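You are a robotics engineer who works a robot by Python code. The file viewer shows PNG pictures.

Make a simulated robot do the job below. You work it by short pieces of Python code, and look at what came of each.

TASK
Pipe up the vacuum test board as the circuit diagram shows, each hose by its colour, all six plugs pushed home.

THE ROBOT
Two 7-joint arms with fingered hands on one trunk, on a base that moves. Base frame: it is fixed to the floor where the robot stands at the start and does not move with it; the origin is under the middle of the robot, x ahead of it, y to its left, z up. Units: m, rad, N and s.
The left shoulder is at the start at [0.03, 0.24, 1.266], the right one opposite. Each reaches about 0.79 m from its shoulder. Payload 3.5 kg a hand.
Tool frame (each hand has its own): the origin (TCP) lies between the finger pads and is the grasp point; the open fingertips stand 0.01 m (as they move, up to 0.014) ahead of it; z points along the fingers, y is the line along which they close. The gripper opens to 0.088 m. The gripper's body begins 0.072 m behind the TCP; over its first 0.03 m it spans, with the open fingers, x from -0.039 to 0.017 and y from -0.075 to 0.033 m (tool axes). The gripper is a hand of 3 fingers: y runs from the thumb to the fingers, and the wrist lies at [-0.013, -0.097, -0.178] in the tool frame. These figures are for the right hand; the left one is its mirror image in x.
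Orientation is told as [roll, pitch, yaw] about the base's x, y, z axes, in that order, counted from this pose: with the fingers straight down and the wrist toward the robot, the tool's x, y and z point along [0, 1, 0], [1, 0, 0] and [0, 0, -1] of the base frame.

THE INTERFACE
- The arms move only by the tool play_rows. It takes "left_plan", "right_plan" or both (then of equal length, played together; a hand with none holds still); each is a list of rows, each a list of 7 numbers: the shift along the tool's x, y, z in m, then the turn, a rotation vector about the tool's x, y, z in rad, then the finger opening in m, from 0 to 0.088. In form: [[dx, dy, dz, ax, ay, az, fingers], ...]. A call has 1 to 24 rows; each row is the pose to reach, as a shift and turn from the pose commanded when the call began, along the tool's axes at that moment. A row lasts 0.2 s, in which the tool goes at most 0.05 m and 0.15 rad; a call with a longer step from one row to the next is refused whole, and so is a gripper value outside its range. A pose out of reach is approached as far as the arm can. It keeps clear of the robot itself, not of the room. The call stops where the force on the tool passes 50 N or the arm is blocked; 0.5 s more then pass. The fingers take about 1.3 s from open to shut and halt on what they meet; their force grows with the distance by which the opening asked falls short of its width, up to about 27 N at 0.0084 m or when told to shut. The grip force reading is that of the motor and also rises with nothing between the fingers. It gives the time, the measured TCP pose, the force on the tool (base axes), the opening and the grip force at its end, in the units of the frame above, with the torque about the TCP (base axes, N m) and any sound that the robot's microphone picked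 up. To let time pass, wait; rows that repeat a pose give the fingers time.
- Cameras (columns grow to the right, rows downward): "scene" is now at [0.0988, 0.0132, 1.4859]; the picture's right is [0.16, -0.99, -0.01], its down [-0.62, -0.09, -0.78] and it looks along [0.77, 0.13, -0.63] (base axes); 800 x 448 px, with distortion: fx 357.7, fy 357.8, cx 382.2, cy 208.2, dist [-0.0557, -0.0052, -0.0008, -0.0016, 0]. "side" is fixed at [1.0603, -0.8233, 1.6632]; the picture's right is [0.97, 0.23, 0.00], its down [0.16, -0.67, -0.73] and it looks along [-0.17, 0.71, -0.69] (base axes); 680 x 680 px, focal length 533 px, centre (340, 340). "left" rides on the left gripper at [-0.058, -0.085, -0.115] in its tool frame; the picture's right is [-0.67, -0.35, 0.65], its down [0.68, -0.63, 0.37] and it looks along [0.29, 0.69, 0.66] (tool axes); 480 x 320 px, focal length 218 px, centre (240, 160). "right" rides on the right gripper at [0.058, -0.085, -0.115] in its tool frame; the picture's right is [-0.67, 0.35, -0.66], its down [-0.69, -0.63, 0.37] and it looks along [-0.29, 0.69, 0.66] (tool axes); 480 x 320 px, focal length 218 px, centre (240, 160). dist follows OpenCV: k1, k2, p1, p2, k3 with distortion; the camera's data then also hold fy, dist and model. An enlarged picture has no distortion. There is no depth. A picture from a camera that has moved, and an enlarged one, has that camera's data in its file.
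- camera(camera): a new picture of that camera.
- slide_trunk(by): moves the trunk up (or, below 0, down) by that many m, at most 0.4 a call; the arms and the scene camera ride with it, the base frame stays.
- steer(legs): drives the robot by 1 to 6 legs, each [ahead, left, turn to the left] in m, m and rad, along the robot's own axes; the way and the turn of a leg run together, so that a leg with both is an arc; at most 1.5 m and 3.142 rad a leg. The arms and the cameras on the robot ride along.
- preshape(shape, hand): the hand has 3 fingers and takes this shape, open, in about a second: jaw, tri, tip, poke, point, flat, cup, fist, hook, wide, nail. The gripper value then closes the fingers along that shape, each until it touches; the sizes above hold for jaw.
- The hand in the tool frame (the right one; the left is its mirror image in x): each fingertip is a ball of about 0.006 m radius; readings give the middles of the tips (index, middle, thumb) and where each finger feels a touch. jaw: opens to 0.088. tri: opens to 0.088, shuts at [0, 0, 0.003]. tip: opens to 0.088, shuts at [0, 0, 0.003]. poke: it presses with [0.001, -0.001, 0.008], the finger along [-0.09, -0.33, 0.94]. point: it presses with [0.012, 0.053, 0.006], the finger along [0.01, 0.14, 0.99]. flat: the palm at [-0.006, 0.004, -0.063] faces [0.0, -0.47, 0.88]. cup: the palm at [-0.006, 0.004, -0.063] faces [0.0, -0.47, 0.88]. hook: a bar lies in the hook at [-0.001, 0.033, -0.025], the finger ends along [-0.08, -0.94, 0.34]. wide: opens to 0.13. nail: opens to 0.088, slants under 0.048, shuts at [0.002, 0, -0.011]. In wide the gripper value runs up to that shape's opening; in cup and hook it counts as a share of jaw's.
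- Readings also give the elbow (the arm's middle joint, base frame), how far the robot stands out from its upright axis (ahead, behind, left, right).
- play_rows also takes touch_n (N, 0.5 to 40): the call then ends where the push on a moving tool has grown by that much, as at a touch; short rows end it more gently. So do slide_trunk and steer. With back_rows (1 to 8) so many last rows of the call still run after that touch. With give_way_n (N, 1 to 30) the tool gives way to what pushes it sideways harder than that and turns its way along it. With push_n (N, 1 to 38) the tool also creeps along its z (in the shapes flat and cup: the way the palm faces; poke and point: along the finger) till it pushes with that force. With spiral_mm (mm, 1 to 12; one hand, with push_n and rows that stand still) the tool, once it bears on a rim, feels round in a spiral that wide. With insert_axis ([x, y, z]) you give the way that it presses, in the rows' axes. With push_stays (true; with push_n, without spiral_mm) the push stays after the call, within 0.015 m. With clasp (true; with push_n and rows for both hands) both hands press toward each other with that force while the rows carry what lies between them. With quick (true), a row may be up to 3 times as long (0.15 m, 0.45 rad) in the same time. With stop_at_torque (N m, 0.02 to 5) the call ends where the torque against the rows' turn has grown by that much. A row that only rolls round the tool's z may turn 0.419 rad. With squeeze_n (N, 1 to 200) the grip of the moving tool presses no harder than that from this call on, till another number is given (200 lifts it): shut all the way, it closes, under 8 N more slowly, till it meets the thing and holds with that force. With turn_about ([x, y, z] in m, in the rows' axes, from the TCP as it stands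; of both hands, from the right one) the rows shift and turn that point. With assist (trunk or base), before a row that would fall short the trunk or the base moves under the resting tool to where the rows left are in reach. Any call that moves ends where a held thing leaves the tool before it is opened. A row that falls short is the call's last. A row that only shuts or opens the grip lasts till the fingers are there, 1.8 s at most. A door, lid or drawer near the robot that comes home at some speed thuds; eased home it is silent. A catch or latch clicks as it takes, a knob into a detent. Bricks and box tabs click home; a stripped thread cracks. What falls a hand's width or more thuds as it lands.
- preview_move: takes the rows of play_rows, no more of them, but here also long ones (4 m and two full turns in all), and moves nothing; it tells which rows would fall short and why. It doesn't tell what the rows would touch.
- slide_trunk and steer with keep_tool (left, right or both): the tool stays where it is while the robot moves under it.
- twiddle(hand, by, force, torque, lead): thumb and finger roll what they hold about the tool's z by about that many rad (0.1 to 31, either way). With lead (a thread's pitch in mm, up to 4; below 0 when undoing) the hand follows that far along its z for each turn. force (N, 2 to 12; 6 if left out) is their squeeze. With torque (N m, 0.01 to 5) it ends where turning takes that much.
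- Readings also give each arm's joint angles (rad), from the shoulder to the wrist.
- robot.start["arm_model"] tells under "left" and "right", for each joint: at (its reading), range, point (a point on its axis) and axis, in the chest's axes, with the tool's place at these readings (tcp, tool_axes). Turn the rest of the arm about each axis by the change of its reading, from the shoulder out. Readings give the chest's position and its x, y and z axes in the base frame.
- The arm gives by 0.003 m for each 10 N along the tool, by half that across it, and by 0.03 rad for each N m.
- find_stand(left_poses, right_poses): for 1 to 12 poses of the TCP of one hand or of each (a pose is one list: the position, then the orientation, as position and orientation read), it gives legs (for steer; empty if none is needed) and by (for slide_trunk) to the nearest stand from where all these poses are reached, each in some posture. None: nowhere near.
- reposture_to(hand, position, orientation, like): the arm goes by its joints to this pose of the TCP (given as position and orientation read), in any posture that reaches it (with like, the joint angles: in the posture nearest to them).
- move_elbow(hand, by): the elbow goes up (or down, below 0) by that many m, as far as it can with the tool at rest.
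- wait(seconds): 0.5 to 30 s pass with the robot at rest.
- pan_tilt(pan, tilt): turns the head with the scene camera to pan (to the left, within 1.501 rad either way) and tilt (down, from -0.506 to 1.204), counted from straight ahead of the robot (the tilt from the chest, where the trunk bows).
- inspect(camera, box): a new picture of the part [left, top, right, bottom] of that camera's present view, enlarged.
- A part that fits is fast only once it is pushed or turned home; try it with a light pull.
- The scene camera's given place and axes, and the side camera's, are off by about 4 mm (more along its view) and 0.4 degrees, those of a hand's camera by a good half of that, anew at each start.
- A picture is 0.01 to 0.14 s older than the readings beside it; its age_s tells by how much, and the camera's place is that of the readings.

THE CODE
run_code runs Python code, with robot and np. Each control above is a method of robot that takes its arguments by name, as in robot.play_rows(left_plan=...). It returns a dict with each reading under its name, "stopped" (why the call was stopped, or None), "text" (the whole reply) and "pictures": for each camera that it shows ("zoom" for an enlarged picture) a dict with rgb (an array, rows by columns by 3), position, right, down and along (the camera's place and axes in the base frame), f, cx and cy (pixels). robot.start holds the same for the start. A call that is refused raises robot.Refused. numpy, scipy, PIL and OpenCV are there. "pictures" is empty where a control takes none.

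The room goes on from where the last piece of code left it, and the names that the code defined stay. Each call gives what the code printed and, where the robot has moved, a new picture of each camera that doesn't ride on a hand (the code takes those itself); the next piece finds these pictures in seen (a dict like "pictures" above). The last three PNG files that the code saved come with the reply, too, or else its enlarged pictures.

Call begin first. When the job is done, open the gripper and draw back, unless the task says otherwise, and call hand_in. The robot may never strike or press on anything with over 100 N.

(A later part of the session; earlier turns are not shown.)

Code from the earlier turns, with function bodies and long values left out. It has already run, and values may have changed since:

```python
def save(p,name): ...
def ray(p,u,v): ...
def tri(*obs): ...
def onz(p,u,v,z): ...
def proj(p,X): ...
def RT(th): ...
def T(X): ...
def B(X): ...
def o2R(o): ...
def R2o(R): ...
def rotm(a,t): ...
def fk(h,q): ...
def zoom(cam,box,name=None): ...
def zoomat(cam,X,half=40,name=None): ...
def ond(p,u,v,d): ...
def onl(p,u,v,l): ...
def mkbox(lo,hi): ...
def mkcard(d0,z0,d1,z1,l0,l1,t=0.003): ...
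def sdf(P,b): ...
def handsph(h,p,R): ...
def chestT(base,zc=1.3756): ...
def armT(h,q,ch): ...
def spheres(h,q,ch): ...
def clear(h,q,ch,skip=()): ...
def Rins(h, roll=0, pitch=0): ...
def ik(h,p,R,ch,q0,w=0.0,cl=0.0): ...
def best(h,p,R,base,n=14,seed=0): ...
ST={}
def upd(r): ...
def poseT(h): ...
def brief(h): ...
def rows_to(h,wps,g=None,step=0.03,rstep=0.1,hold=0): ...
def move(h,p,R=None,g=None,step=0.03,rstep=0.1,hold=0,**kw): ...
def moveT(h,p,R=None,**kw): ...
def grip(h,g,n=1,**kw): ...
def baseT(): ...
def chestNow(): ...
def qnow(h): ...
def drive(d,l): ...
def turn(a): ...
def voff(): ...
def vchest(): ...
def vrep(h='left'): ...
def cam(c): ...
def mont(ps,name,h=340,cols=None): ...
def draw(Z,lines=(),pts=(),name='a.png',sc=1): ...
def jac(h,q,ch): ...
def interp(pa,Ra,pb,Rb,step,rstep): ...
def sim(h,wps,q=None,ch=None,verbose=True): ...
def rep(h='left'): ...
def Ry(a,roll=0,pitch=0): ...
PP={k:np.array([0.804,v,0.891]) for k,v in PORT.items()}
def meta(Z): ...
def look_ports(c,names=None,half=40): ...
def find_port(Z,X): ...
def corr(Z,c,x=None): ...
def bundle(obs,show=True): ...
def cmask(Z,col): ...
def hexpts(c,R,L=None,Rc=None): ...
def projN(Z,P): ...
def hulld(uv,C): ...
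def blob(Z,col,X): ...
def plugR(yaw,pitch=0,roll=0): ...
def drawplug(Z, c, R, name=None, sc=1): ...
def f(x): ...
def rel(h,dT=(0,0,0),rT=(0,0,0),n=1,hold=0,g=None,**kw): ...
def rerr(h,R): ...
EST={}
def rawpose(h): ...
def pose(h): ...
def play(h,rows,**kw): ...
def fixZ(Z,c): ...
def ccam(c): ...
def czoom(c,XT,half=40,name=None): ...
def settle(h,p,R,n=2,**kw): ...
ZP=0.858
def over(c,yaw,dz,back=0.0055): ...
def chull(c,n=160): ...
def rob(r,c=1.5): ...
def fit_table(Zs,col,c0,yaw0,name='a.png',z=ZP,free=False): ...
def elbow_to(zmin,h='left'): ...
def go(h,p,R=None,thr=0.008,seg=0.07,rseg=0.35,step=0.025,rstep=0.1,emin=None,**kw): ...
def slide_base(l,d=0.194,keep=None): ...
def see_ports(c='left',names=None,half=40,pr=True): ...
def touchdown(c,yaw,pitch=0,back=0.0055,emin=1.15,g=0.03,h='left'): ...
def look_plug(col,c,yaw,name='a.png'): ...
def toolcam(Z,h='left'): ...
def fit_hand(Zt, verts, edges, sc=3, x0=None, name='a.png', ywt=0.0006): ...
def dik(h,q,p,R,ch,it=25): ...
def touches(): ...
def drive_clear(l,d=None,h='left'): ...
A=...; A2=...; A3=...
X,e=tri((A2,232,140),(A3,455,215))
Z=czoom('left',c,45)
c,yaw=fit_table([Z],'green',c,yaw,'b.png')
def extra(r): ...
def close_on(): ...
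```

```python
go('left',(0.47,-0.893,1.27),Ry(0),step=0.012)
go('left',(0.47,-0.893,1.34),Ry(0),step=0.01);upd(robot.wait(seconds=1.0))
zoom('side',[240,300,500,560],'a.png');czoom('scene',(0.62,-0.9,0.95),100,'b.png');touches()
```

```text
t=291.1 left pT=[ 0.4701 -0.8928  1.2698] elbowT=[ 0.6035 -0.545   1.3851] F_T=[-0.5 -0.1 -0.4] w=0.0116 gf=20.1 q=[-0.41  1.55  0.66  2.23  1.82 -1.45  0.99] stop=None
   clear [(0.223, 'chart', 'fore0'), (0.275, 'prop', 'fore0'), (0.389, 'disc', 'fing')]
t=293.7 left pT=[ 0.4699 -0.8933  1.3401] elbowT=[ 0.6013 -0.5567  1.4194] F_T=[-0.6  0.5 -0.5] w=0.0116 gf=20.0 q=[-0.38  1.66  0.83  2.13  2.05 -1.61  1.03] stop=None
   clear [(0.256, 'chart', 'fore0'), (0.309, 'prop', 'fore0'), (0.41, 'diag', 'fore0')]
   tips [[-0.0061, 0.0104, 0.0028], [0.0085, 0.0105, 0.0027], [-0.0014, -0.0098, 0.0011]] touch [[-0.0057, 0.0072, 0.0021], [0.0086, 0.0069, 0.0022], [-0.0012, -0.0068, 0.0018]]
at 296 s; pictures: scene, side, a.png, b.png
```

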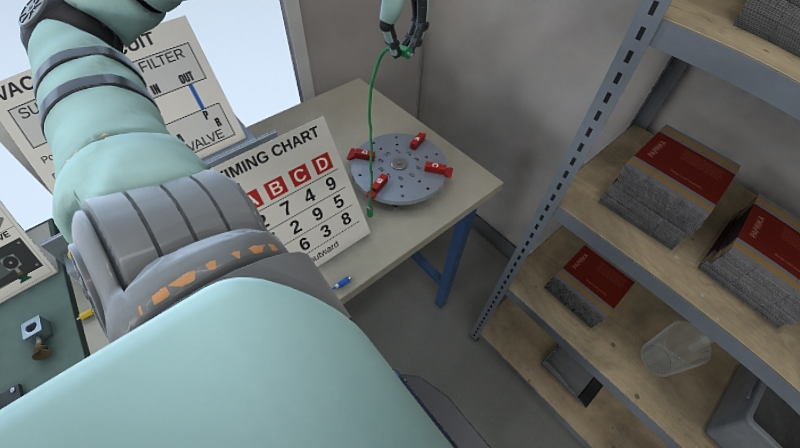

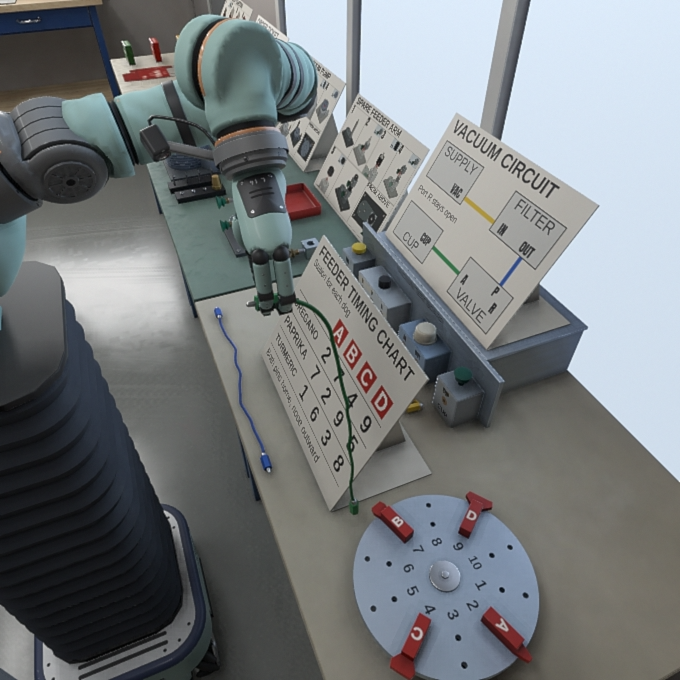

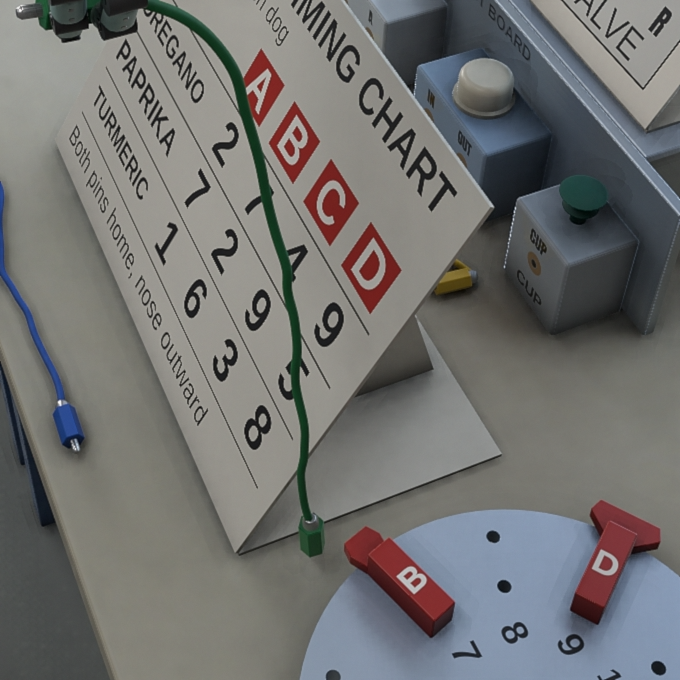

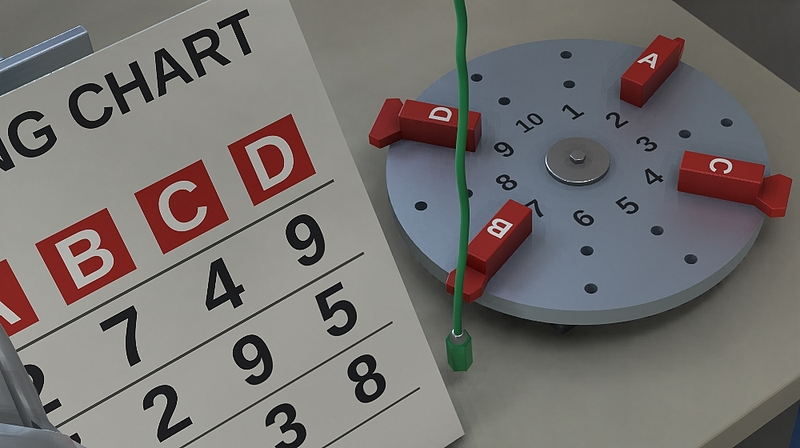

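```python
go('left',(0.44,-0.89,1.385),Ry(0),step=0.01)
go('left',(0.39,-0.89,1.385),Ry(0),step=0.01)
go('left',(0.41,-0.87,1.385),Ry(-65),step=0.01,rstep=0.06);touches()
c_,Rc_=chestNow();b=baseT()
ch2=(c_+np.array([0.19-b[0],0.12-b[1],0]),Rc_)
path=[((0.625,-0.32,1.385),Ry(-65)),((0.625,-0.32,1.33),Ry(-65)),((0.57,-0.2,1.25),Ry(-65)),((0.51,-0.06,1.1),Ry(-68)),((0.475,0.03,0.95),Ry(-70)),((0.47,0.05,0.862),Ry(-70))]
sim('left',path,ch=ch2)
```

```text
t=299.0 left pT=[ 0.4398 -0.8908  1.3849] elbowT=[ 0.5923 -0.5672  1.4546] F_T=[0.2 0.4 0.5] w=0.0116 gf=20.3 q=[-0.35  1.78  0.9   2.11  2.19 -1.67  1.13] stop=None
   clear [(0.292, 'chart', 'fore0'), (0.34, 'prop', 'up4'), (0.434, 'diag', 'fore0')]
t=300.7 left pT=[ 0.3903 -0.8895  1.3858] elbowT=[ 0.5814 -0.5825  1.4884] F_T=[-0.  -0.2  0.6] w=0.0116 gf=20.7 q=[-0.33  1.9   0.89  2.19  2.18 -1.59  1.27] stop=None
   clear [(0.321, 'chart', 'up4'), (0.362, 'prop', 'up2'), (0.46, 'diag', 'fore0')]
t=307.4 left pT=[ 0.4092 -0.8701  1.3849] elbowT=[ 0.5919 -0.5915  1.4579] F_T=[ 0.1 -0.8 -0.4] w=0.0109 gf=20.1 q=[ 0.07  1.8   0.4   1.89  2.87 -1.68 -0.14] stop=None
   clear [(0.293, 'chart', 'up4'), (0.34, 'prop', 'up3'), (0.434, 'diag', 'fore0')]
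   tips [[-0.0052, 0.0094, 0.0036], [0.0085, 0.0105, 0.0027], [-0.0014, -0.0098, 0.0011]] touch [[-0.0055, 0.0072, 0.0027], [0.0081, 0.0068, 0.0027], [-0.0012, -0.0068, 0.0021]]
   sim [ 0.625 -0.32   1.385] q [ 1.06  1.41 -0.41  1.22  2.78 -2.21 -0.11] elb [ 0.694 -0.045  1.416] (0.319, 'feeder', 'up2') 0.0
   sim [ 0.625 -0.32   1.33 ] q [ 0.85  1.39 -0.32  1.31  2.67 -2.06 -0.23] elb [ 0.703 -0.031  1.385] (0.277, 'chart', 'fing') 0.0
   sim [ 0.57 -0.2   1.25] q [-0.12  1.49  0.35  1.98  2.52 -1.61 -0.29] elb [0.733 0.099 1.358] (0.278, 'chart', 'fing') 0.0
   sim [ 0.51 -0.06  1.1 ] q [-0.64  0.95  0.42  2.44  2.04 -1.57 -0.41] elb [0.674 0.241 1.241] (0.113, 'feeder', 'thumb') 0.0
   sim [0.475 0.03  0.95 ] q [-0.85  0.47  0.14  2.28  1.61 -1.52 -0.95] elb [0.546 0.331 1.189] (0.022, 'feeder', 'flange') 0.0
   sim [0.47  0.05  0.862] q [-0.81  0.31  0.09  1.98  1.5  -1.43 -1.26] elb [0.504 0.324 1.162] (-0.023, 'feeder', 'wrist') 0.0
at 308 s; pictures: scene, side
```

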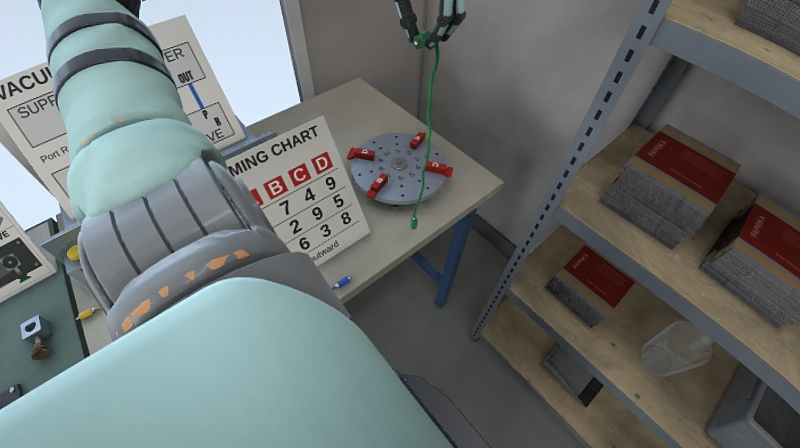

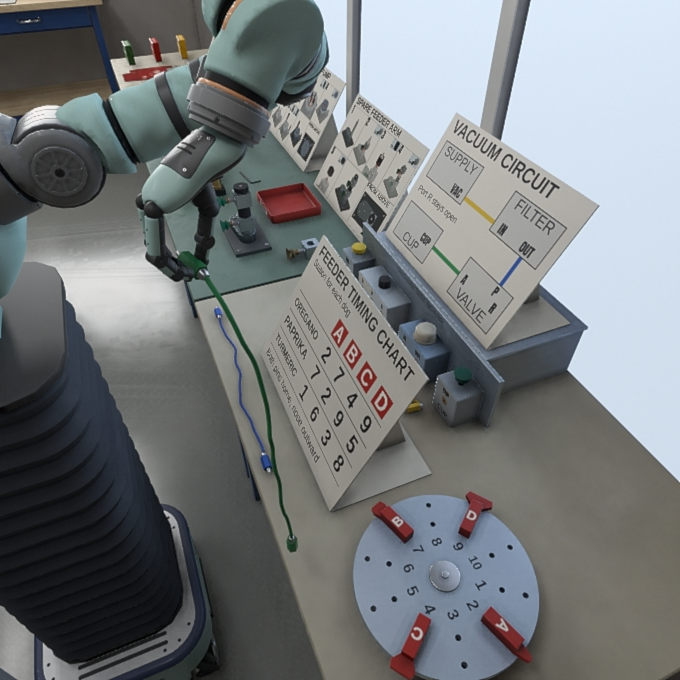

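```python
upd(robot.move_elbow(hand='left',by=-0.06));rep()
slide_base(-0.2,d=0.06);slide_base(0.08,d=0.06);upd(robot.wait(seconds=1));touches()
upd(robot.pan_tilt(pan=0.8,tilt=0.85))
slide_base(0.12,d=0.17);upd(robot.wait(seconds=1));rep()
path=[((0.61,-0.28,1.385),Ry(-65)),((0.61,-0.28,1.33),Ry(-65)),((0.56,-0.14,1.25),Ry(-65)),((0.50,0.0,1.1),Ry(-68)),((0.475,0.08,0.95),Ry(-70)),((0.47,0.10,0.862),Ry(-70))]
sim('left',path);
```

```text
t=310.0 left pT=[ 0.4092 -0.8701  1.3849] elbowT=[ 0.5972 -0.6352  1.3917] F_T=[ 0.9 -0.1 -0.6] w=0.0106 gf=20.1 q=[ 0.41  1.53  0.27  1.91  2.82 -1.99  0.19] stop=None
   clear [(0.229, 'chart', 'fore0'), (0.28, 'prop', 'fore0'), (0.397, 'diag', 'fore0')]
base [ 0.0604 -0.2005 -1.5789] None
base [ 0.0576  0.0762 -1.5749] None
   tips [[-0.0052, 0.0094, 0.0036], [0.0093, 0.0099, 0.0037], [0.0003, -0.01, 0.0025]] touch [[-0.0044, 0.0075, 0.0024], [0.0099, 0.0072, 0.0027], [-0.0007, -0.0067, 0.0017]]
base [ 0.1686  0.1238 -1.5709] None
t=320.5 left pT=[ 0.5138 -0.1973  1.3841] elbowT=[0.7049 0.0385 1.3917] F_T=[-0.5  0.3 -0.4] w=0.0105 gf=20.5 q=[ 0.41  1.53  0.28  1.91  2.81 -1.99  0.19] stop=None
   clear [(0.309, 'feeder', 'up2'), (0.392, 'card2', 'fore0'), (0.43, 'chart', 'fing')]
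   sim [ 0.61  -0.28   1.385] q [ 0.82  1.44 -0.13  1.36  2.82 -2.28 -0.  ] elb [ 0.687 -0.015  1.399] (0.31, 'feeder', 'up2') 0.0
   sim [ 0.61 -0.28  1.33] q [ 0.61  1.38 -0.    1.45  2.69 -2.17 -0.1 ] elb [ 0.691 -0.003  1.362] (0.287, 'feeder', 'up4') 0.0
   sim [ 0.56 -0.14  1.25] q [-0.21  1.19  0.66  2.12  2.6  -2.03 -0.01] elb [0.695 0.132 1.279] (0.22, 'feeder', 'fore0') 0.0
   sim [0.5 0.  1.1] q [-0.88  0.81  0.57  2.5   2.1  -1.62 -0.57] elb [0.614 0.31  1.257] (0.115, 'feeder', 'thumb') 0.0002
   sim [0.475 0.08  0.95 ] q [-0.97  0.33  0.29  2.25  1.71 -1.65 -1.13] elb [0.48  0.363 1.205] (0.038, 'feeder', 'flange') 0.0
   sim [0.47  0.1   0.862] q [-0.89  0.18  0.26  1.95  1.58 -1.57 -1.43] elb [0.443 0.344 1.173] (0.023, 'feeder', 'wrist') 0.0
at 321 s; pictures: scene, side
```

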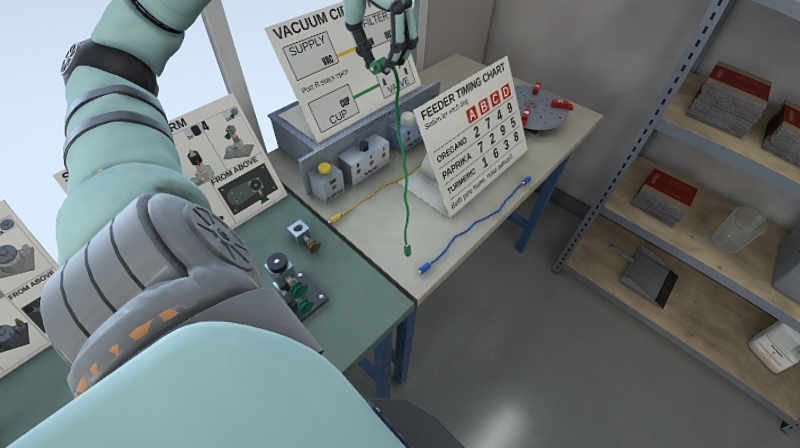

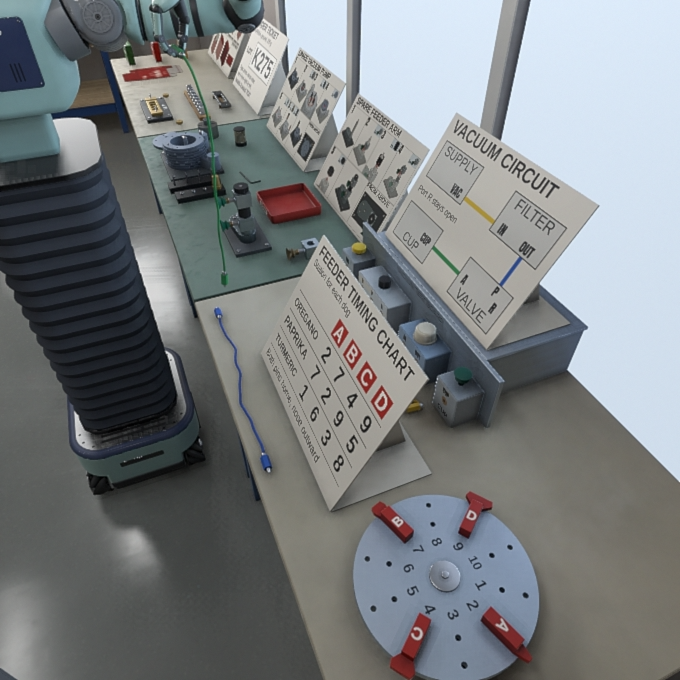

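```python
X,e=tri((corr(seen['scene'],'scene'),408,250),(corr(seen['side'],'side'),224,277));off=T(X)-poseT('left')[0];print(T(X),e,off)
p0=np.array([0.665,-0.39,0])-off*[1,1,0]
go('left',p0+[0,0,1.37],Ry(-65),step=0.01);upd(robot.wait(seconds=1))
go('left',p0+[0,0,1.335],Ry(-65),step=0.008)
go('left',(0.585,-0.2,1.285),Ry(-65),step=0.012)
go('left',(0.55,-0.10,1.21),Ry(-68),step=0.012)
slide_base(0.24,d=0.17,keep='left');rep();touches()
```

```text
[ 0.5149 -0.2764  0.9304] [0.0005, 0.0005] [ 0.0011 -0.0792 -0.4537]
t=329.7 left pT=[ 0.6639 -0.3106  1.3706] elbowT=[ 0.6707 -0.0459  1.404 ] F_T=[-0.4  0.3  0. ] w=0.0105 gf=20.0 q=[ 1.    1.37 -0.27  1.02  2.83 -2.46 -0.12] stop=None
   clear [(0.311, 'chart', 'fing'), (0.319, 'feeder', 'up2'), (0.356, 'diag', 'wrist')]
t=332.3 left pT=[ 0.6639 -0.3112  1.3347] elbowT=[ 0.6734 -0.0405  1.3756] F_T=[-0.2  0.  -0.2] w=0.0105 gf=19.6 q=[ 0.85  1.34 -0.14  1.1   2.72 -2.38 -0.17] stop=None
   clear [(0.277, 'chart', 'fing'), (0.299, 'feeder', 'up4'), (0.332, 'diag', 'wrist')]
t=337.7 left pT=[ 0.5853 -0.2002  1.285 ] elbowT=[0.703  0.0756 1.3198] F_T=[-0.1  0.8 -0.9] w=0.0107 gf=20.1 q=[ 0.06  1.35  0.45  1.84  2.66 -2.05 -0.06] stop=None
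   clear [(0.248, 'feeder', 'fore0'), (0.334, 'chart', 'fing'), (0.351, 'card2', 'fore0')]
t=341.0 left pT=[ 0.5502 -0.0996  1.2098] elbowT=[0.6763 0.1704 1.2494] F_T=[-0.5  0.5 -0.8] w=0.0107 gf=19.7 q=[-0.36  1.05  0.72  2.25  2.58 -2.08 -0.06] stop=None
   clear [(0.209, 'feeder', 'fore0'), (0.337, 'card2', 'fore0'), (0.341, 'table', 'fore0')]
base [ 0.1721  0.2415 -1.5729] None
t=344.2 left pT=[ 0.5505 -0.1013  1.2089] elbowT=[0.6842 0.1735 1.2544] F_T=[-0.3  0.3  0.1] w=0.011 gf=19.7 q=[ 0.11  1.11  0.3   1.94  2.42 -2.04 -0.08] stop=None
   clear [(0.217, 'feeder', 'fore0'), (0.334, 'card2', 'fore0'), (0.349, 'table', 'fore0')]
   tips [[-0.0039, 0.0097, 0.0028], [0.0084, 0.0122, 0.0033], [0.001, -0.0092, 0.0013]] touch [[-0.004, 0.0064, 0.0026], [0.0087, 0.0072, 0.0028], [0.0012, -0.0068, 0.0023]]
at 344 s; pictures: scene, side
```

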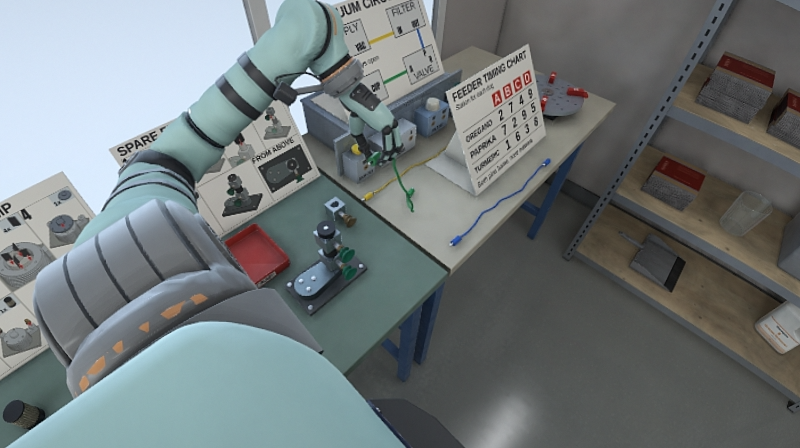

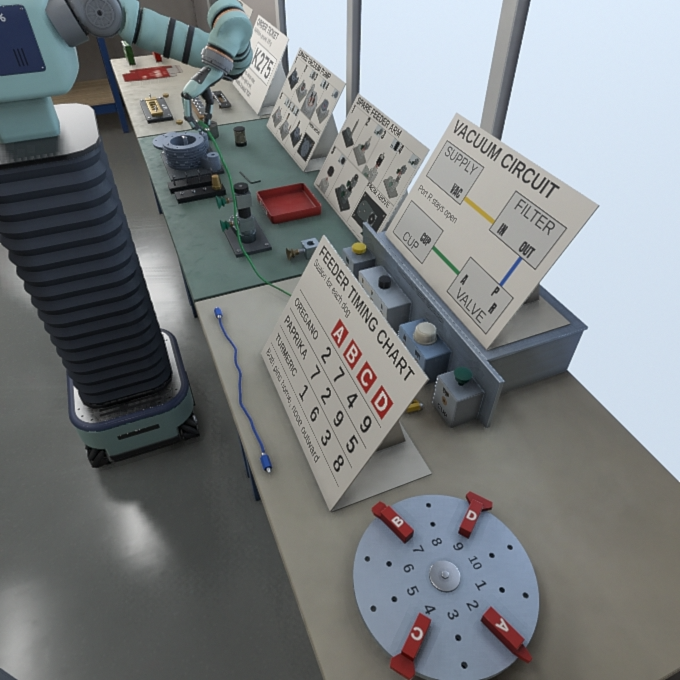

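```python
ok=go('left',(0.505,-0.01,1.11),Ry(-70),step=0.012,thr=0.02) and go('left',(0.478,0.06,0.99),Ry(-70),step=0.012,thr=0.02,emin=1.15) and go('left',(0.472,0.095,0.885),Ry(-70),step=0.012,thr=0.015,emin=1.15)
touches();save(cam('left'),'a.png');czoom('scene',(0.58,-0.15,0.86),130,'b.png');
```

```text
t=348.7 left pT=[ 0.5049 -0.0099  1.111 ] elbowT=[0.6352 0.2707 1.1741] F_T=[ 0.   0.4 -0.3] w=0.0091 gf=20.1 q=[-0.25  0.8   0.37  2.26  2.18 -2.02 -0.18] stop=None
   clear [(0.126, 'feeder', 'thumb'), (0.269, 'table', 'fore0'), (0.319, 'part', 'thumb')]
t=353.2 left pT=[0.4779 0.06   0.9902] elbowT=[0.5414 0.3646 1.1373] F_T=[ 0.9 -0.5  0. ] w=0.0102 gf=20.6 q=[-0.53  0.46  0.26  2.24  1.79 -1.88 -0.61] stop=None
   clear [(0.05, 'feeder', 'thumb'), (0.159, 'table', 'fing'), (0.289, 'part', 'thumb')]
t=356.9 left pT=[0.4719 0.0942 0.884 ] elbowT=[0.5273 0.3874 1.1422] F_T=[0.4 0.1 0.5] w=0.0084 gf=13.4 q=[-0.61  0.42  0.1   1.96  1.56 -1.51 -1.04] stop=None
   clear [(0.027, 'feeder', 'wrist'), (0.054, 'table', 'fing'), (0.261, 'part', 'wrist')]
   tips [[-0.0104, 0.0073, 0.0016], [0.0101, 0.0105, 0.0033], [0.0035, -0.0091, 0.0014]] touch [[-0.0083, 0.0057, 0.0019], [0.0077, 0.01, 0.0073], [0.0007, -0.0062, 0.0013]]
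at 357 s; pictures: scene, side, a.png, b.png
```

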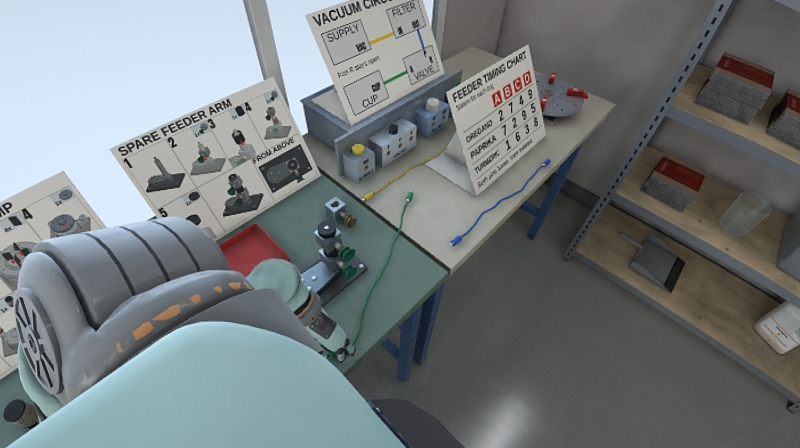

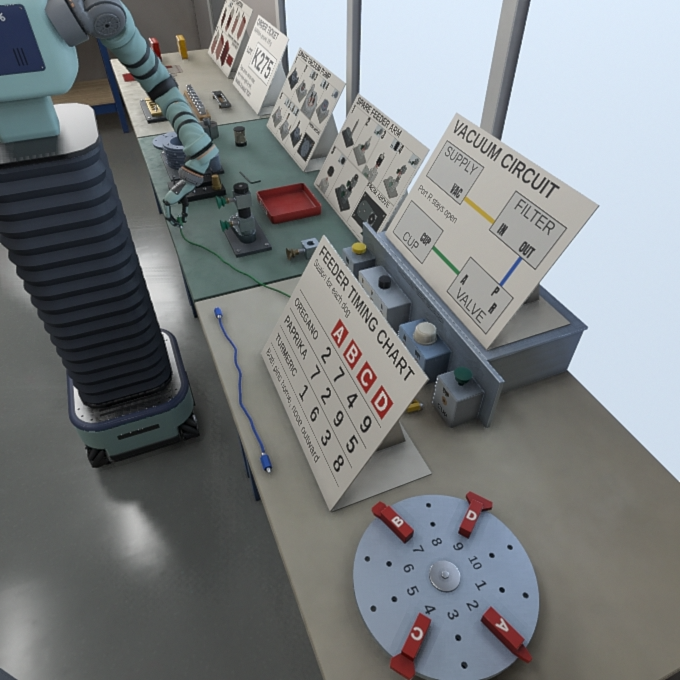

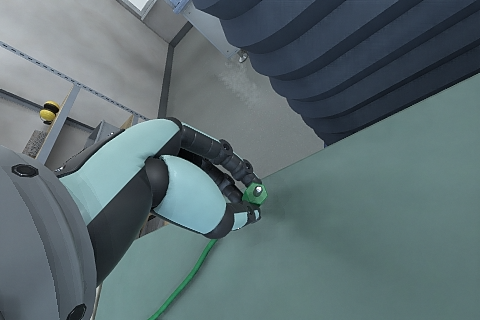

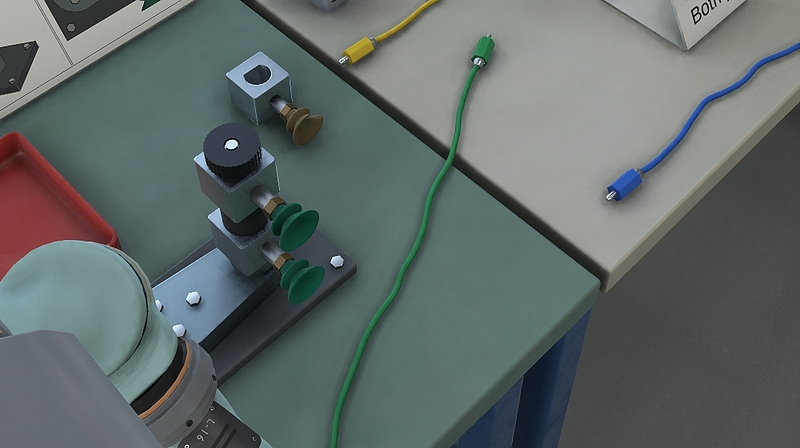

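```python
moveT('left',(0.482,0.105,0.876),Ry(-70),step=0.008)
r=moveT('left',(0.482,0.108,0.861),Ry(-70),step=0.002,touch_n=2);rep()
rel('left',(0,0,0.002));grip('left',0.02,n=1);grip('left',0.036,n=2);touches()
go('left',(0.48,0.108,0.95),Ry(-70),thr=0.015);save(cam('left'),'a.png');czoom('scene',(0.58,-0.15,0.86),130,'b.png');
```

```text
> stopped in row 6 (left hand): the force on the tool changed by as much as was asked; the commanded pose now lies on the row's line, as far along as the tool got
t=359.7 left pT=[0.4818 0.1071 0.8683] elbowT=[0.5222 0.3951 1.1438] F_T=[0.6 0.2 1. ] w=0.0083 gf=15.9 q=[-0.63  0.42  0.11  1.9   1.57 -1.48 -1.14] stop=stopped in row 6 (left hand): the force on the tool changed by as much as was asked; the commanded pose now lies on the row's line, as far along as the tool got
   clear [(0.033, 'feeder', 'wrist'), (0.038, 'table', 'fing'), (0.26, 'part', 'wrist')]
   tips [[-0.0042, 0.024, 0.0026], [0.0085, 0.0236, 0.003], [0.0002, -0.0238, 0.0027]] touch [[-0.0035, 0.0068, 0.0026], [0.0064, 0.0086, 0.0075], [-0.0026, -0.0071, 0.0019]]
t=364.2 left pT=[0.4799 0.1078 0.95  ] elbowT=[0.5612 0.4124 1.1769] F_T=[-0.3  1.   0.4] w=0.0355 gf=0.1 q=[-0.72  0.56  0.16  2.19  1.68 -1.54 -0.89] stop=None
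   clear [(0.057, 'feeder', 'flange'), (0.12, 'table', 'fing'), (0.299, 'part', 'flange')]
at 364 s; pictures: scene, side, a.png, b.png
```

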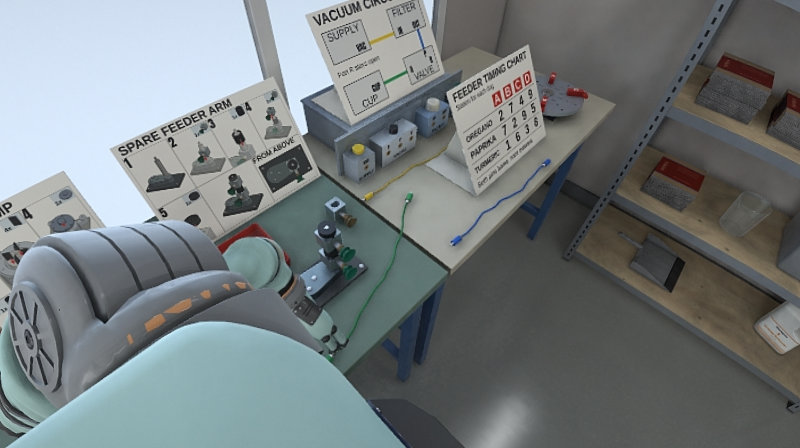

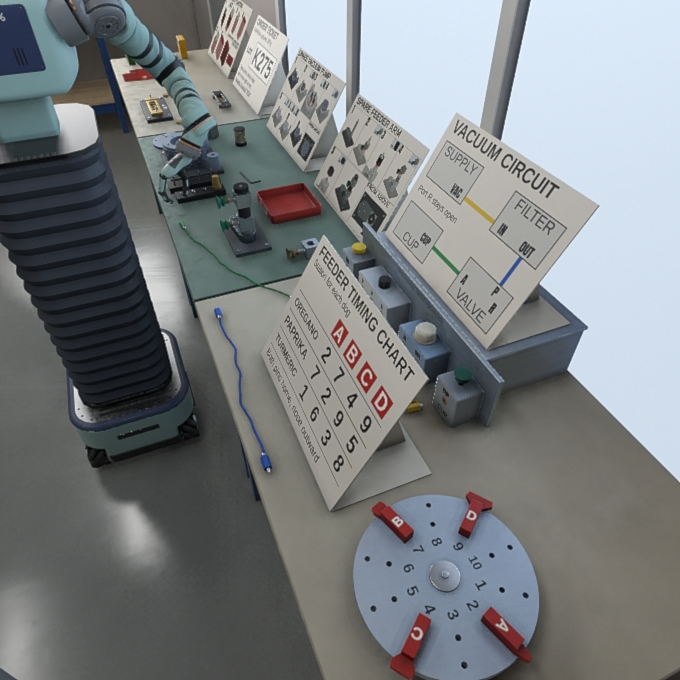

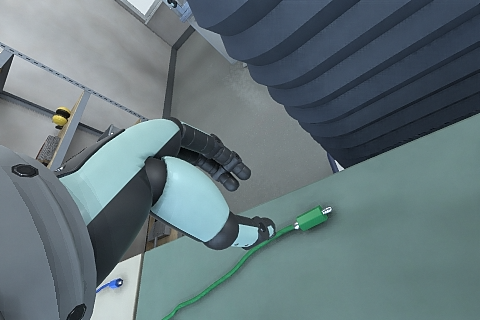

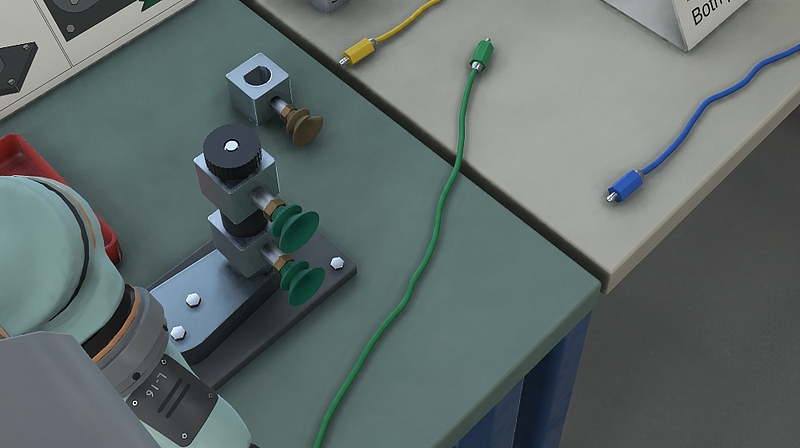

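```python
ok=go('left',(0.47,0.09,1.08),Ry(-60),thr=0.02,emin=1.17) and go('left',(0.54,-0.12,1.12),Ry(-50),thr=0.02,emin=1.2)
print(drive_clear(0.03,0.19));slide_base(0.03,d=0.19)
go('left',(0.68,-0.34,1.0),Ry(-45),thr=0.02,emin=1.25)
slide_base(-0.17,d=0.194,keep='left');rep()
upd(robot.move_elbow(hand='left',by=0.05));rep()
q,w,e=sim('left',[((0.76,-0.40,0.94),Ry(-40))])
c_,Rc_=chestNow()
for dl in(-0.1,-0.2,-0.3,-0.33): print(dl,clear('left',q,(c_+[0,dl,0],Rc_))[:3])
sim('left',[((0.76,-0.765,0.94),Ry(-40)),((0.772,-0.765,0.92),Ry(-15)),((0.775,-0.765,0.897),Ry(0)),((0.792,-0.765,0.897),Ry(0))],q=q,ch=(c_+[0,-0.33,0],Rc_));
```

```text
!! not moving: predicted (0.095, 'feeder', 'thumb') 0.0124 at [0.47 0.09 1.08]
t=365.2 left pT=[0.4746 0.0987 1.0156] elbowT=[0.5825 0.4121 1.1998] F_T=[ 0.7  0.5 -0.7] w=0.0355 gf=0.0 q=[-0.76  0.65  0.26  2.39  1.75 -1.55 -0.62] stop=None
   clear [(0.089, 'feeder', 'thumb'), (0.186, 'table', 'fing'), (0.333, 'part', 'thumb')]
(0.044, 'feeder', 'thumb')
base [ 0.1862  0.0244 -1.5779] None
t=375.2 left pT=[ 0.6795 -0.3389  1.0007] elbowT=[ 0.7005 -0.0059  1.2425] F_T=[ 0.1 -1.3  0.2] w=0.0357 gf=0.0 q=[-0.05  1.14 -0.09  1.43  2.05 -1.2  -0.77] stop=None
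   clear [(0.095, 'chart', 'fing'), (0.131, 'knobs', 'thumb'), (0.143, 'boxes', 'thumb')]
base [ 0.1909 -0.1695 -1.5789] None
t=379.6 left pT=[ 0.6774 -0.3398  1.0019] elbowT=[ 0.6875 -0.0236  1.2904] F_T=[-0.6 -0.   0. ] w=0.0357 gf=0.1 q=[-0.85  1.05  0.37  1.87  2.1  -1.08 -0.98] stop=None
   clear [(0.095, 'chart', 'fing'), (0.133, 'knobs', 'thumb'), (0.145, 'boxes', 'thumb')]
t=380.6 left pT=[ 0.6774 -0.3398  1.0019] elbowT=[ 0.7109 -0.0479  1.3427] F_T=[0.4 0.3 0.5] w=0.0357 gf=0.1 q=[-0.94  1.25  0.25  1.86  2.25 -0.82 -1.17] stop=None
   clear [(0.095, 'chart', 'fing'), (0.133, 'knobs', 'thumb'), (0.146, 'boxes', 'thumb')]
   sim [ 0.76 -0.4   0.94] q [-0.41  1.16 -0.03  1.3   2.34 -1.04 -1.25] elb [ 0.712 -0.117  1.263] (0.032, 'knobs', 'thumb') 0.0
-0.1 [(0.032, 'knobs', 'thumb'), (0.047, 'boxes', 'thumb'), (0.048, 'prop', 'fing')]
-0.2 [(0.032, 'knobs', 'thumb'), (0.047, 'boxes', 'thumb'), (0.047, 'prop', 'fing')]
-0.3 [(0.032, 'knobs', 'thumb'), (0.047, 'boxes', 'thumb'), (0.047, 'prop', 'fing')]
-0.33 [(0.032, 'knobs', 'thumb'), (0.047, 'boxes', 'thumb'), (0.047, 'prop', 'fing')]
   sim [ 0.76  -0.765  0.94 ] q [-0.27  1.16 -0.1   1.23  2.32 -1.06 -1.2 ] elb [ 0.712 -0.476  1.254] (0.032, 'knobs', 'thumb') 0.0
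   sim [ 0.772 -0.765  0.92 ] q [-0.36  1.17 -0.16  1.32  2.13 -0.62 -0.92] elb [ 0.712 -0.457  1.259] (0.025, 'knobs', 'thumb') 0.0
   sim [ 0.775 -0.765  0.897] q [-0.32  1.22 -0.37  1.36  1.92 -0.29 -0.59] elb [ 0.717 -0.467  1.267] (0.016, 'prop', 'cam') 0.0
   sim [ 0.792 -0.765  0.897] q [-0.32  1.17 -0.28  1.28  2.   -0.39 -0.69] elb [ 0.712 -0.465  1.256] (0.003, 'boxes', 'fing') 0.0
at 381 s; pictures: scene, side
```

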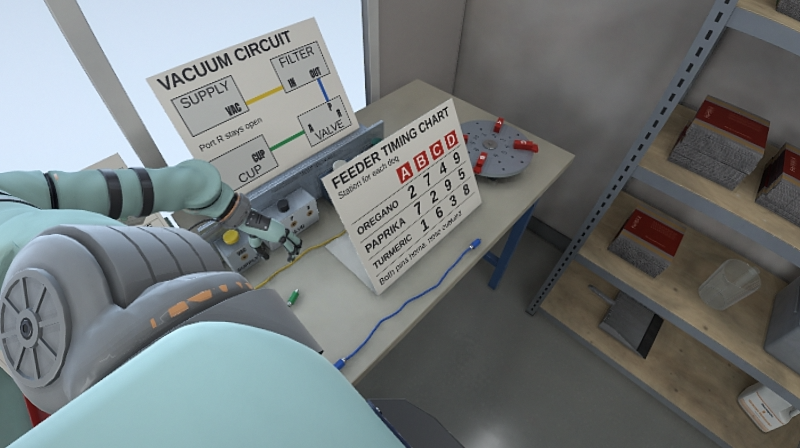

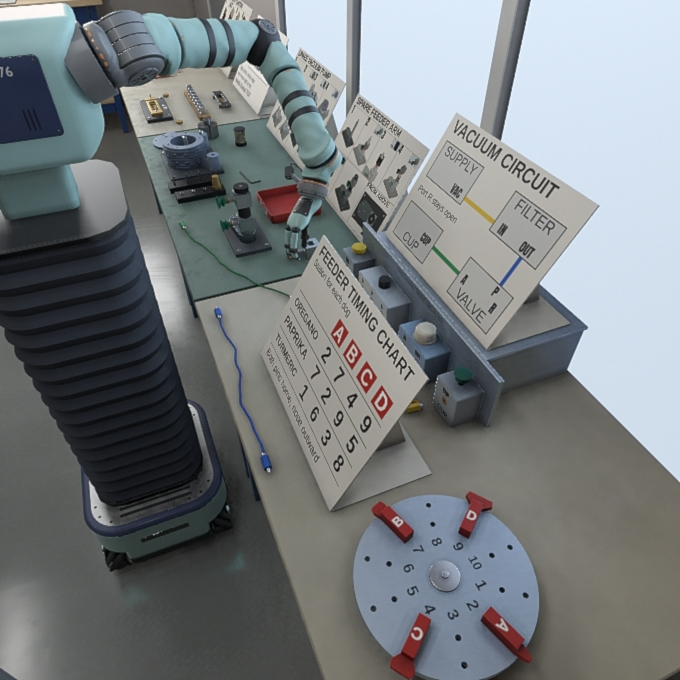

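```python
def slide_base(l,d=0.194,keep=None,**kw):
    b=baseT();v=RT(b[2]).T@[d-b[0],l-b[1],0]
    if keep: kw['keep_tool']=keep
    else:
        w=drive_clear(l,d)
        if w[0]<0.015: print('!! drive not clear',w);return None
    da=float(-np.pi/2-b[2]) if abs(-np.pi/2-b[2])>0.012 else 0.
    r=upd(robot.steer(legs=[[float(v[0]),float(v[1]),da]],**kw));extra(r);EST.clear();print('base',baseT(),r['stopped']);return r
grip('left',0.014,n=1)
ok=go('left',(0.76,-0.40,0.94),Ry(-40),thr=0.02,emin=1.26)
if ok:
    r=slide_base(-0.33,touch_n=5);rep()
    if r and not r['stopped']: r=slide_base(-0.50,touch_n=5);rep()
save(cam('left'),'a.png');zoom('side',[330,280,530,480],'b.png');
```

```text
t=385.0 left pT=[ 0.7593 -0.4005  0.9394] elbowT=[ 0.7125 -0.1184  1.2627] F_T=[-0.7 -0.3 -0.2] w=0.0127 gf=0.0 q=[-0.43  1.15 -0.    1.31  2.34 -1.06 -1.25] stop=None
   clear [(0.033, 'knobs', 'thumb'), (0.049, 'boxes', 'thumb'), (0.056, 'diag', 'wrist')]
base [ 0.1983 -0.3256 -1.5779] None
t=388.9 left pT=[ 0.762  -0.5601  0.9388] elbowT=[ 0.7127 -0.277   1.2599] F_T=[-1.2  0.2  0. ] w=0.0127 gf=0.0 q=[-0.43  1.15 -0.    1.31  2.34 -1.06 -1.25] stop=None
   clear [(0.03, 'knobs', 'thumb'), (0.047, 'boxes', 'thumb'), (0.05, 'prop', 'fing')]
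base [ 0.1926 -0.5028 -1.5769] None
t=392.9 left pT=[ 0.7583 -0.7357  0.9395] elbowT=[ 0.7091 -0.457   1.2598] F_T=[-0.2 -0.1  0.1] w=0.0127 gf=0.1 q=[-0.43  1.15 -0.    1.31  2.34 -1.06 -1.25] stop=None
   clear [(0.033, 'knobs', 'thumb'), (0.045, 'prop', 'fing'), (0.048, 'boxes', 'thumb')]
at 393 s; pictures: scene, side, a.png, b.png
```

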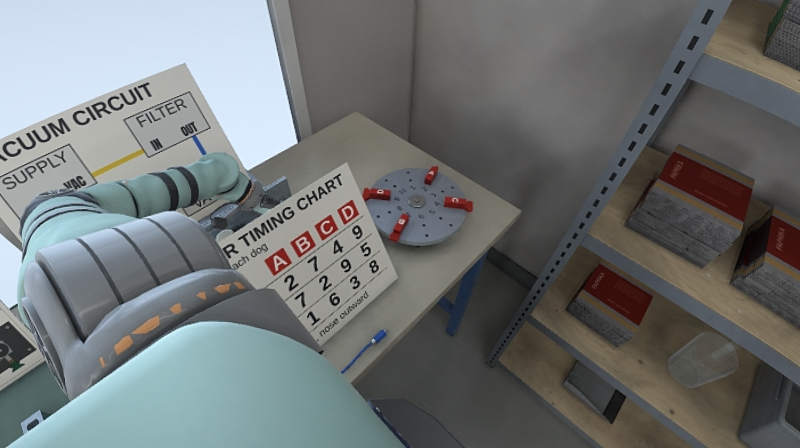

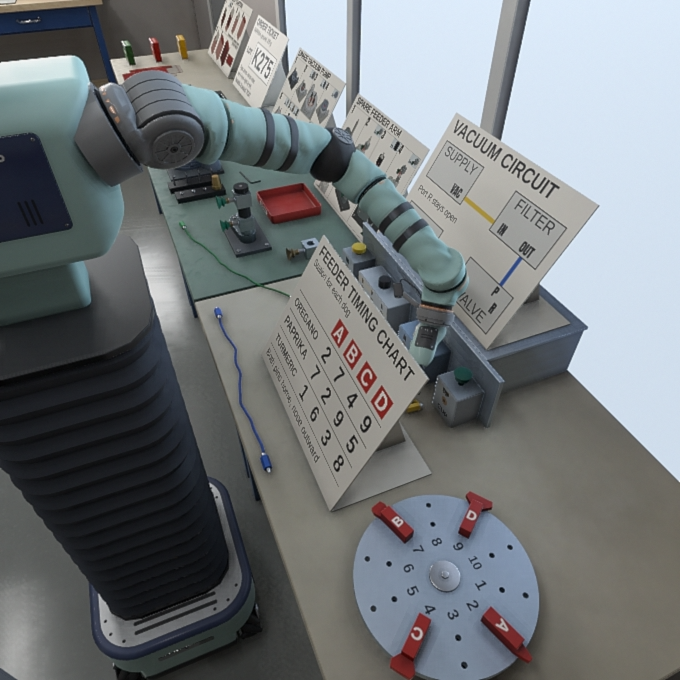

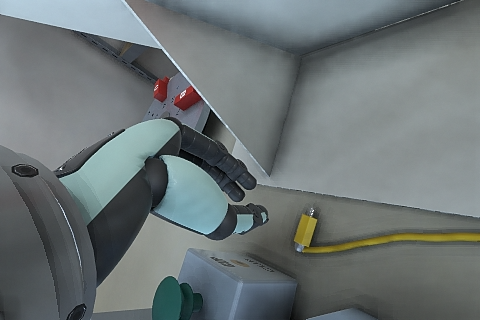

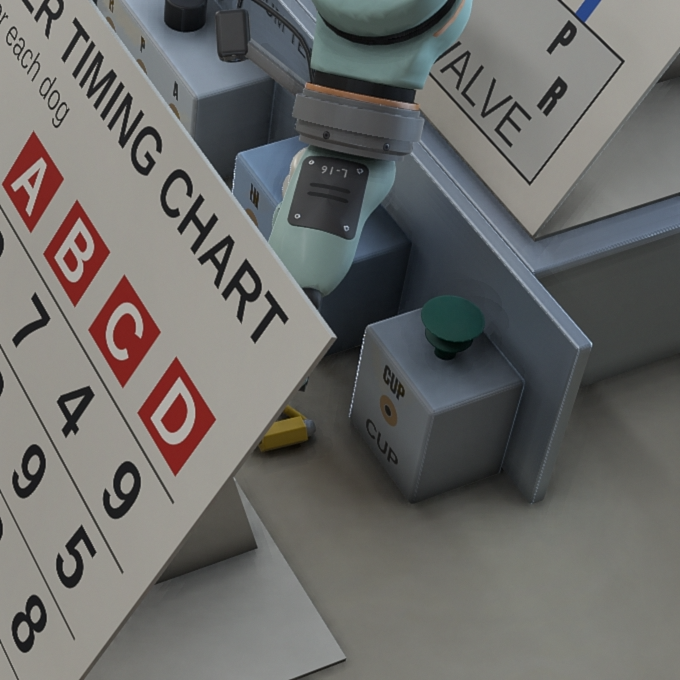

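```python
Z=zoom('left',[270,190,380,263],'a.png')
ok=go('left',(0.765,-0.75,0.925),Ry(-15),thr=0.015,emin=1.26) and go('left',(0.772,-0.735,0.90),Ry(0),thr=0.01,emin=1.26)
see_ports(names=['CUP','OUT','IN']);save(cam('left'),'b.png');zoom('side',[370,310,500,440],'c.png');
```

```text
t=395.5 left pT=[ 0.7655 -0.7506  0.9252] elbowT=[ 0.7188 -0.4611  1.2954] F_T=[ 0.4  0.3 -0.4] w=0.0127 gf=0.1 q=[-0.44  1.29 -0.25  1.42  2.33 -0.47 -1.06] stop=None
   clear [(0.032, 'knobs', 'thumb'), (0.04, 'boxes', 'thumb'), (0.04, 'prop', 'cam')]
t=396.7 left pT=[ 0.7716 -0.7344  0.899 ] elbowT=[ 0.7198 -0.4539  1.2952] F_T=[ 0.7  0.4 -0.5] w=0.0127 gf=0.1 q=[-0.45  1.3  -0.38  1.44  2.24 -0.18 -0.92] stop=None
   clear [(0.015, 'prop', 'cam'), (0.022, 'boxes', 'fing'), (0.024, 'chart', 'fore5')]
at 397 s; pictures: scene, side, a.png, b.png, c.png
```

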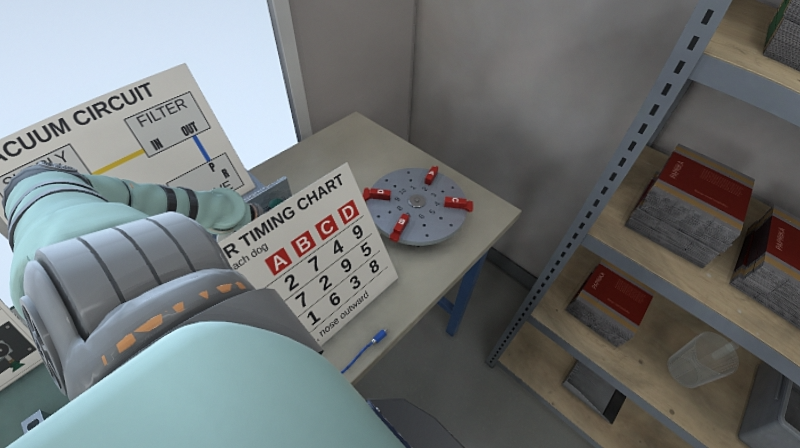

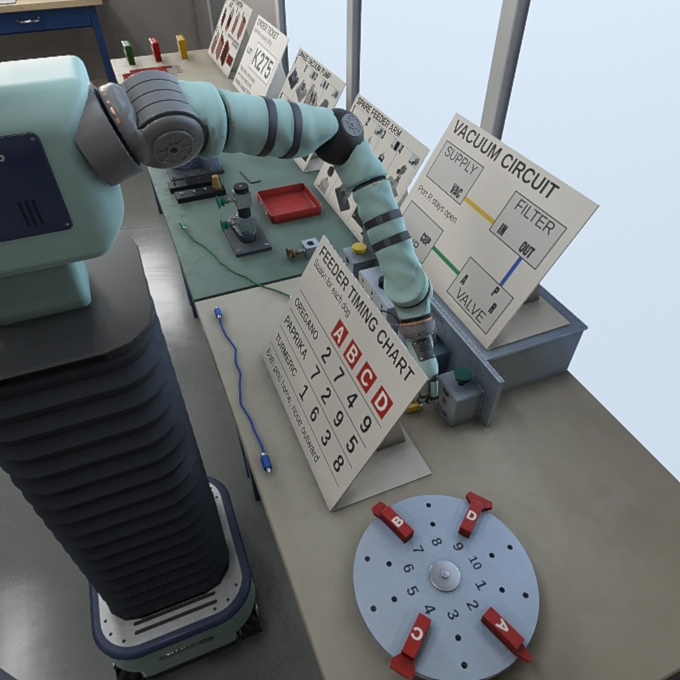

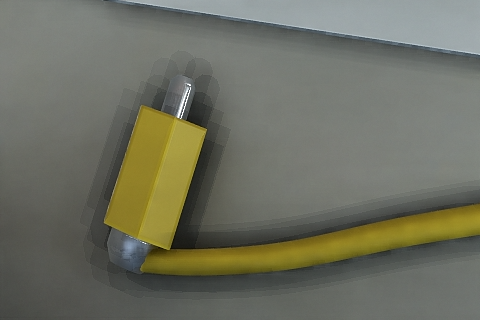

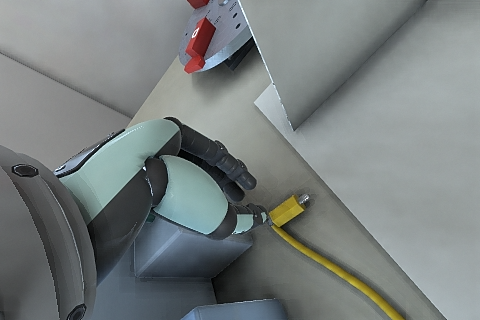

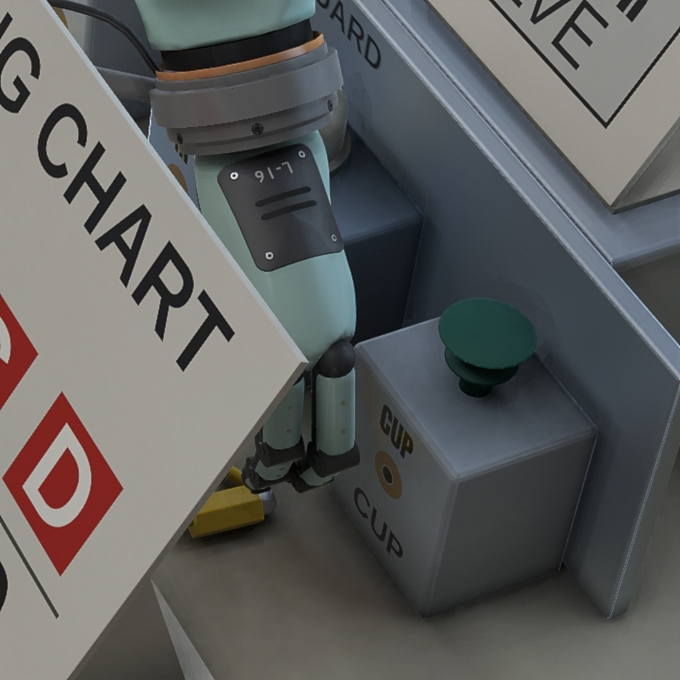

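```python
def tri2(obs): return tri(*[(Z,*uv) for Z,uv in obs])
LO={}
def port_views(k,pts,R=None,emin=1.26):
    R=Ry(0) if R is None else R;out=[]
    for p in pts:
        if not go('left',np.array(PP[k])+p,R,thr=0.008,emin=emin): break
        moveT('left',np.array(PP[k])+p,R)
        g=see_ports(names=[k])
        if k in g: out.append(g[k])
    if len(out)>1:
        X,e=tri2(out);print(k,'tri',T(X),e,'vs',PP[k])
    return out
o=port_views('CUP',[(-0.034,-0.035,0.004),(-0.034,-0.07,0.004),(-0.034,-0.04,0.045),(-0.04,0.07,0.004)])
save(cam('left'),'a.png')
```

```text
t=397.8 left pT=[ 0.7782 -0.8009  0.8997] elbowT=[ 0.7219 -0.5163  1.2874] F_T=[-0.   0.3  0. ] w=0.0127 gf=0.1 q=[-0.13  1.32 -0.64  1.3   2.26 -0.21 -0.81] stop=None
   clear [(0.021, 'prop', 'cam'), (0.022, 'boxes', 'thumb'), (0.023, 'knobs', 'palm')]
     left CUP off(l,z) mm [-0.9 -1.3] r 9.06 ray [ 0.57 -0.33 -0.75]
t=399.4 left pT=[ 0.7777 -0.8349  0.8985] elbowT=[ 0.7195 -0.5429  1.2758] F_T=[ 0.2 -0.   0.1] w=0.0127 gf=0.0 q=[ 0.02  1.29 -0.74  1.22  2.21 -0.24 -0.72] stop=None
   clear [(0.02, 'prop', 'cam'), (0.022, 'boxes', 'thumb'), (0.025, 'chart', 'fore5')]
t=401.5 left pT=[ 0.7784 -0.8055  0.9396] elbowT=[ 0.7317 -0.5161  1.3258] F_T=[-0.2  0.   0.7] w=0.0127 gf=0.0 q=[-0.14  1.46 -0.66  1.43  2.23 -0.17 -0.7 ] stop=None
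   clear [(0.024, 'chart', 'cam'), (0.031, 'prop', 'cam'), (0.037, 'knobs', 'thumb')]
     left CUP off(l,z) mm [-1.1 -1.7] r 8.86 ray [ 0.48 -0.25 -0.84]
t=404.4 left pT=[ 0.7723 -0.6941  0.8986] elbowT=[ 0.7116 -0.4176  1.2912] F_T=[ 0.2  0.4 -0.2] w=0.0127 gf=0.0 q=[-0.63  1.23 -0.19  1.49  2.23 -0.23 -0.98] stop=None
   clear [(0.014, 'prop', 'cam'), (0.019, 'chart', 'fore5'), (0.023, 'boxes', 'fing')]
CUP tri [ 0.8113 -0.7658  0.894 ] [0.0001, 0.0001] vs [ 0.8119 -0.7651  0.8946]
at 405 s; pictures: scene, side, a.png
```

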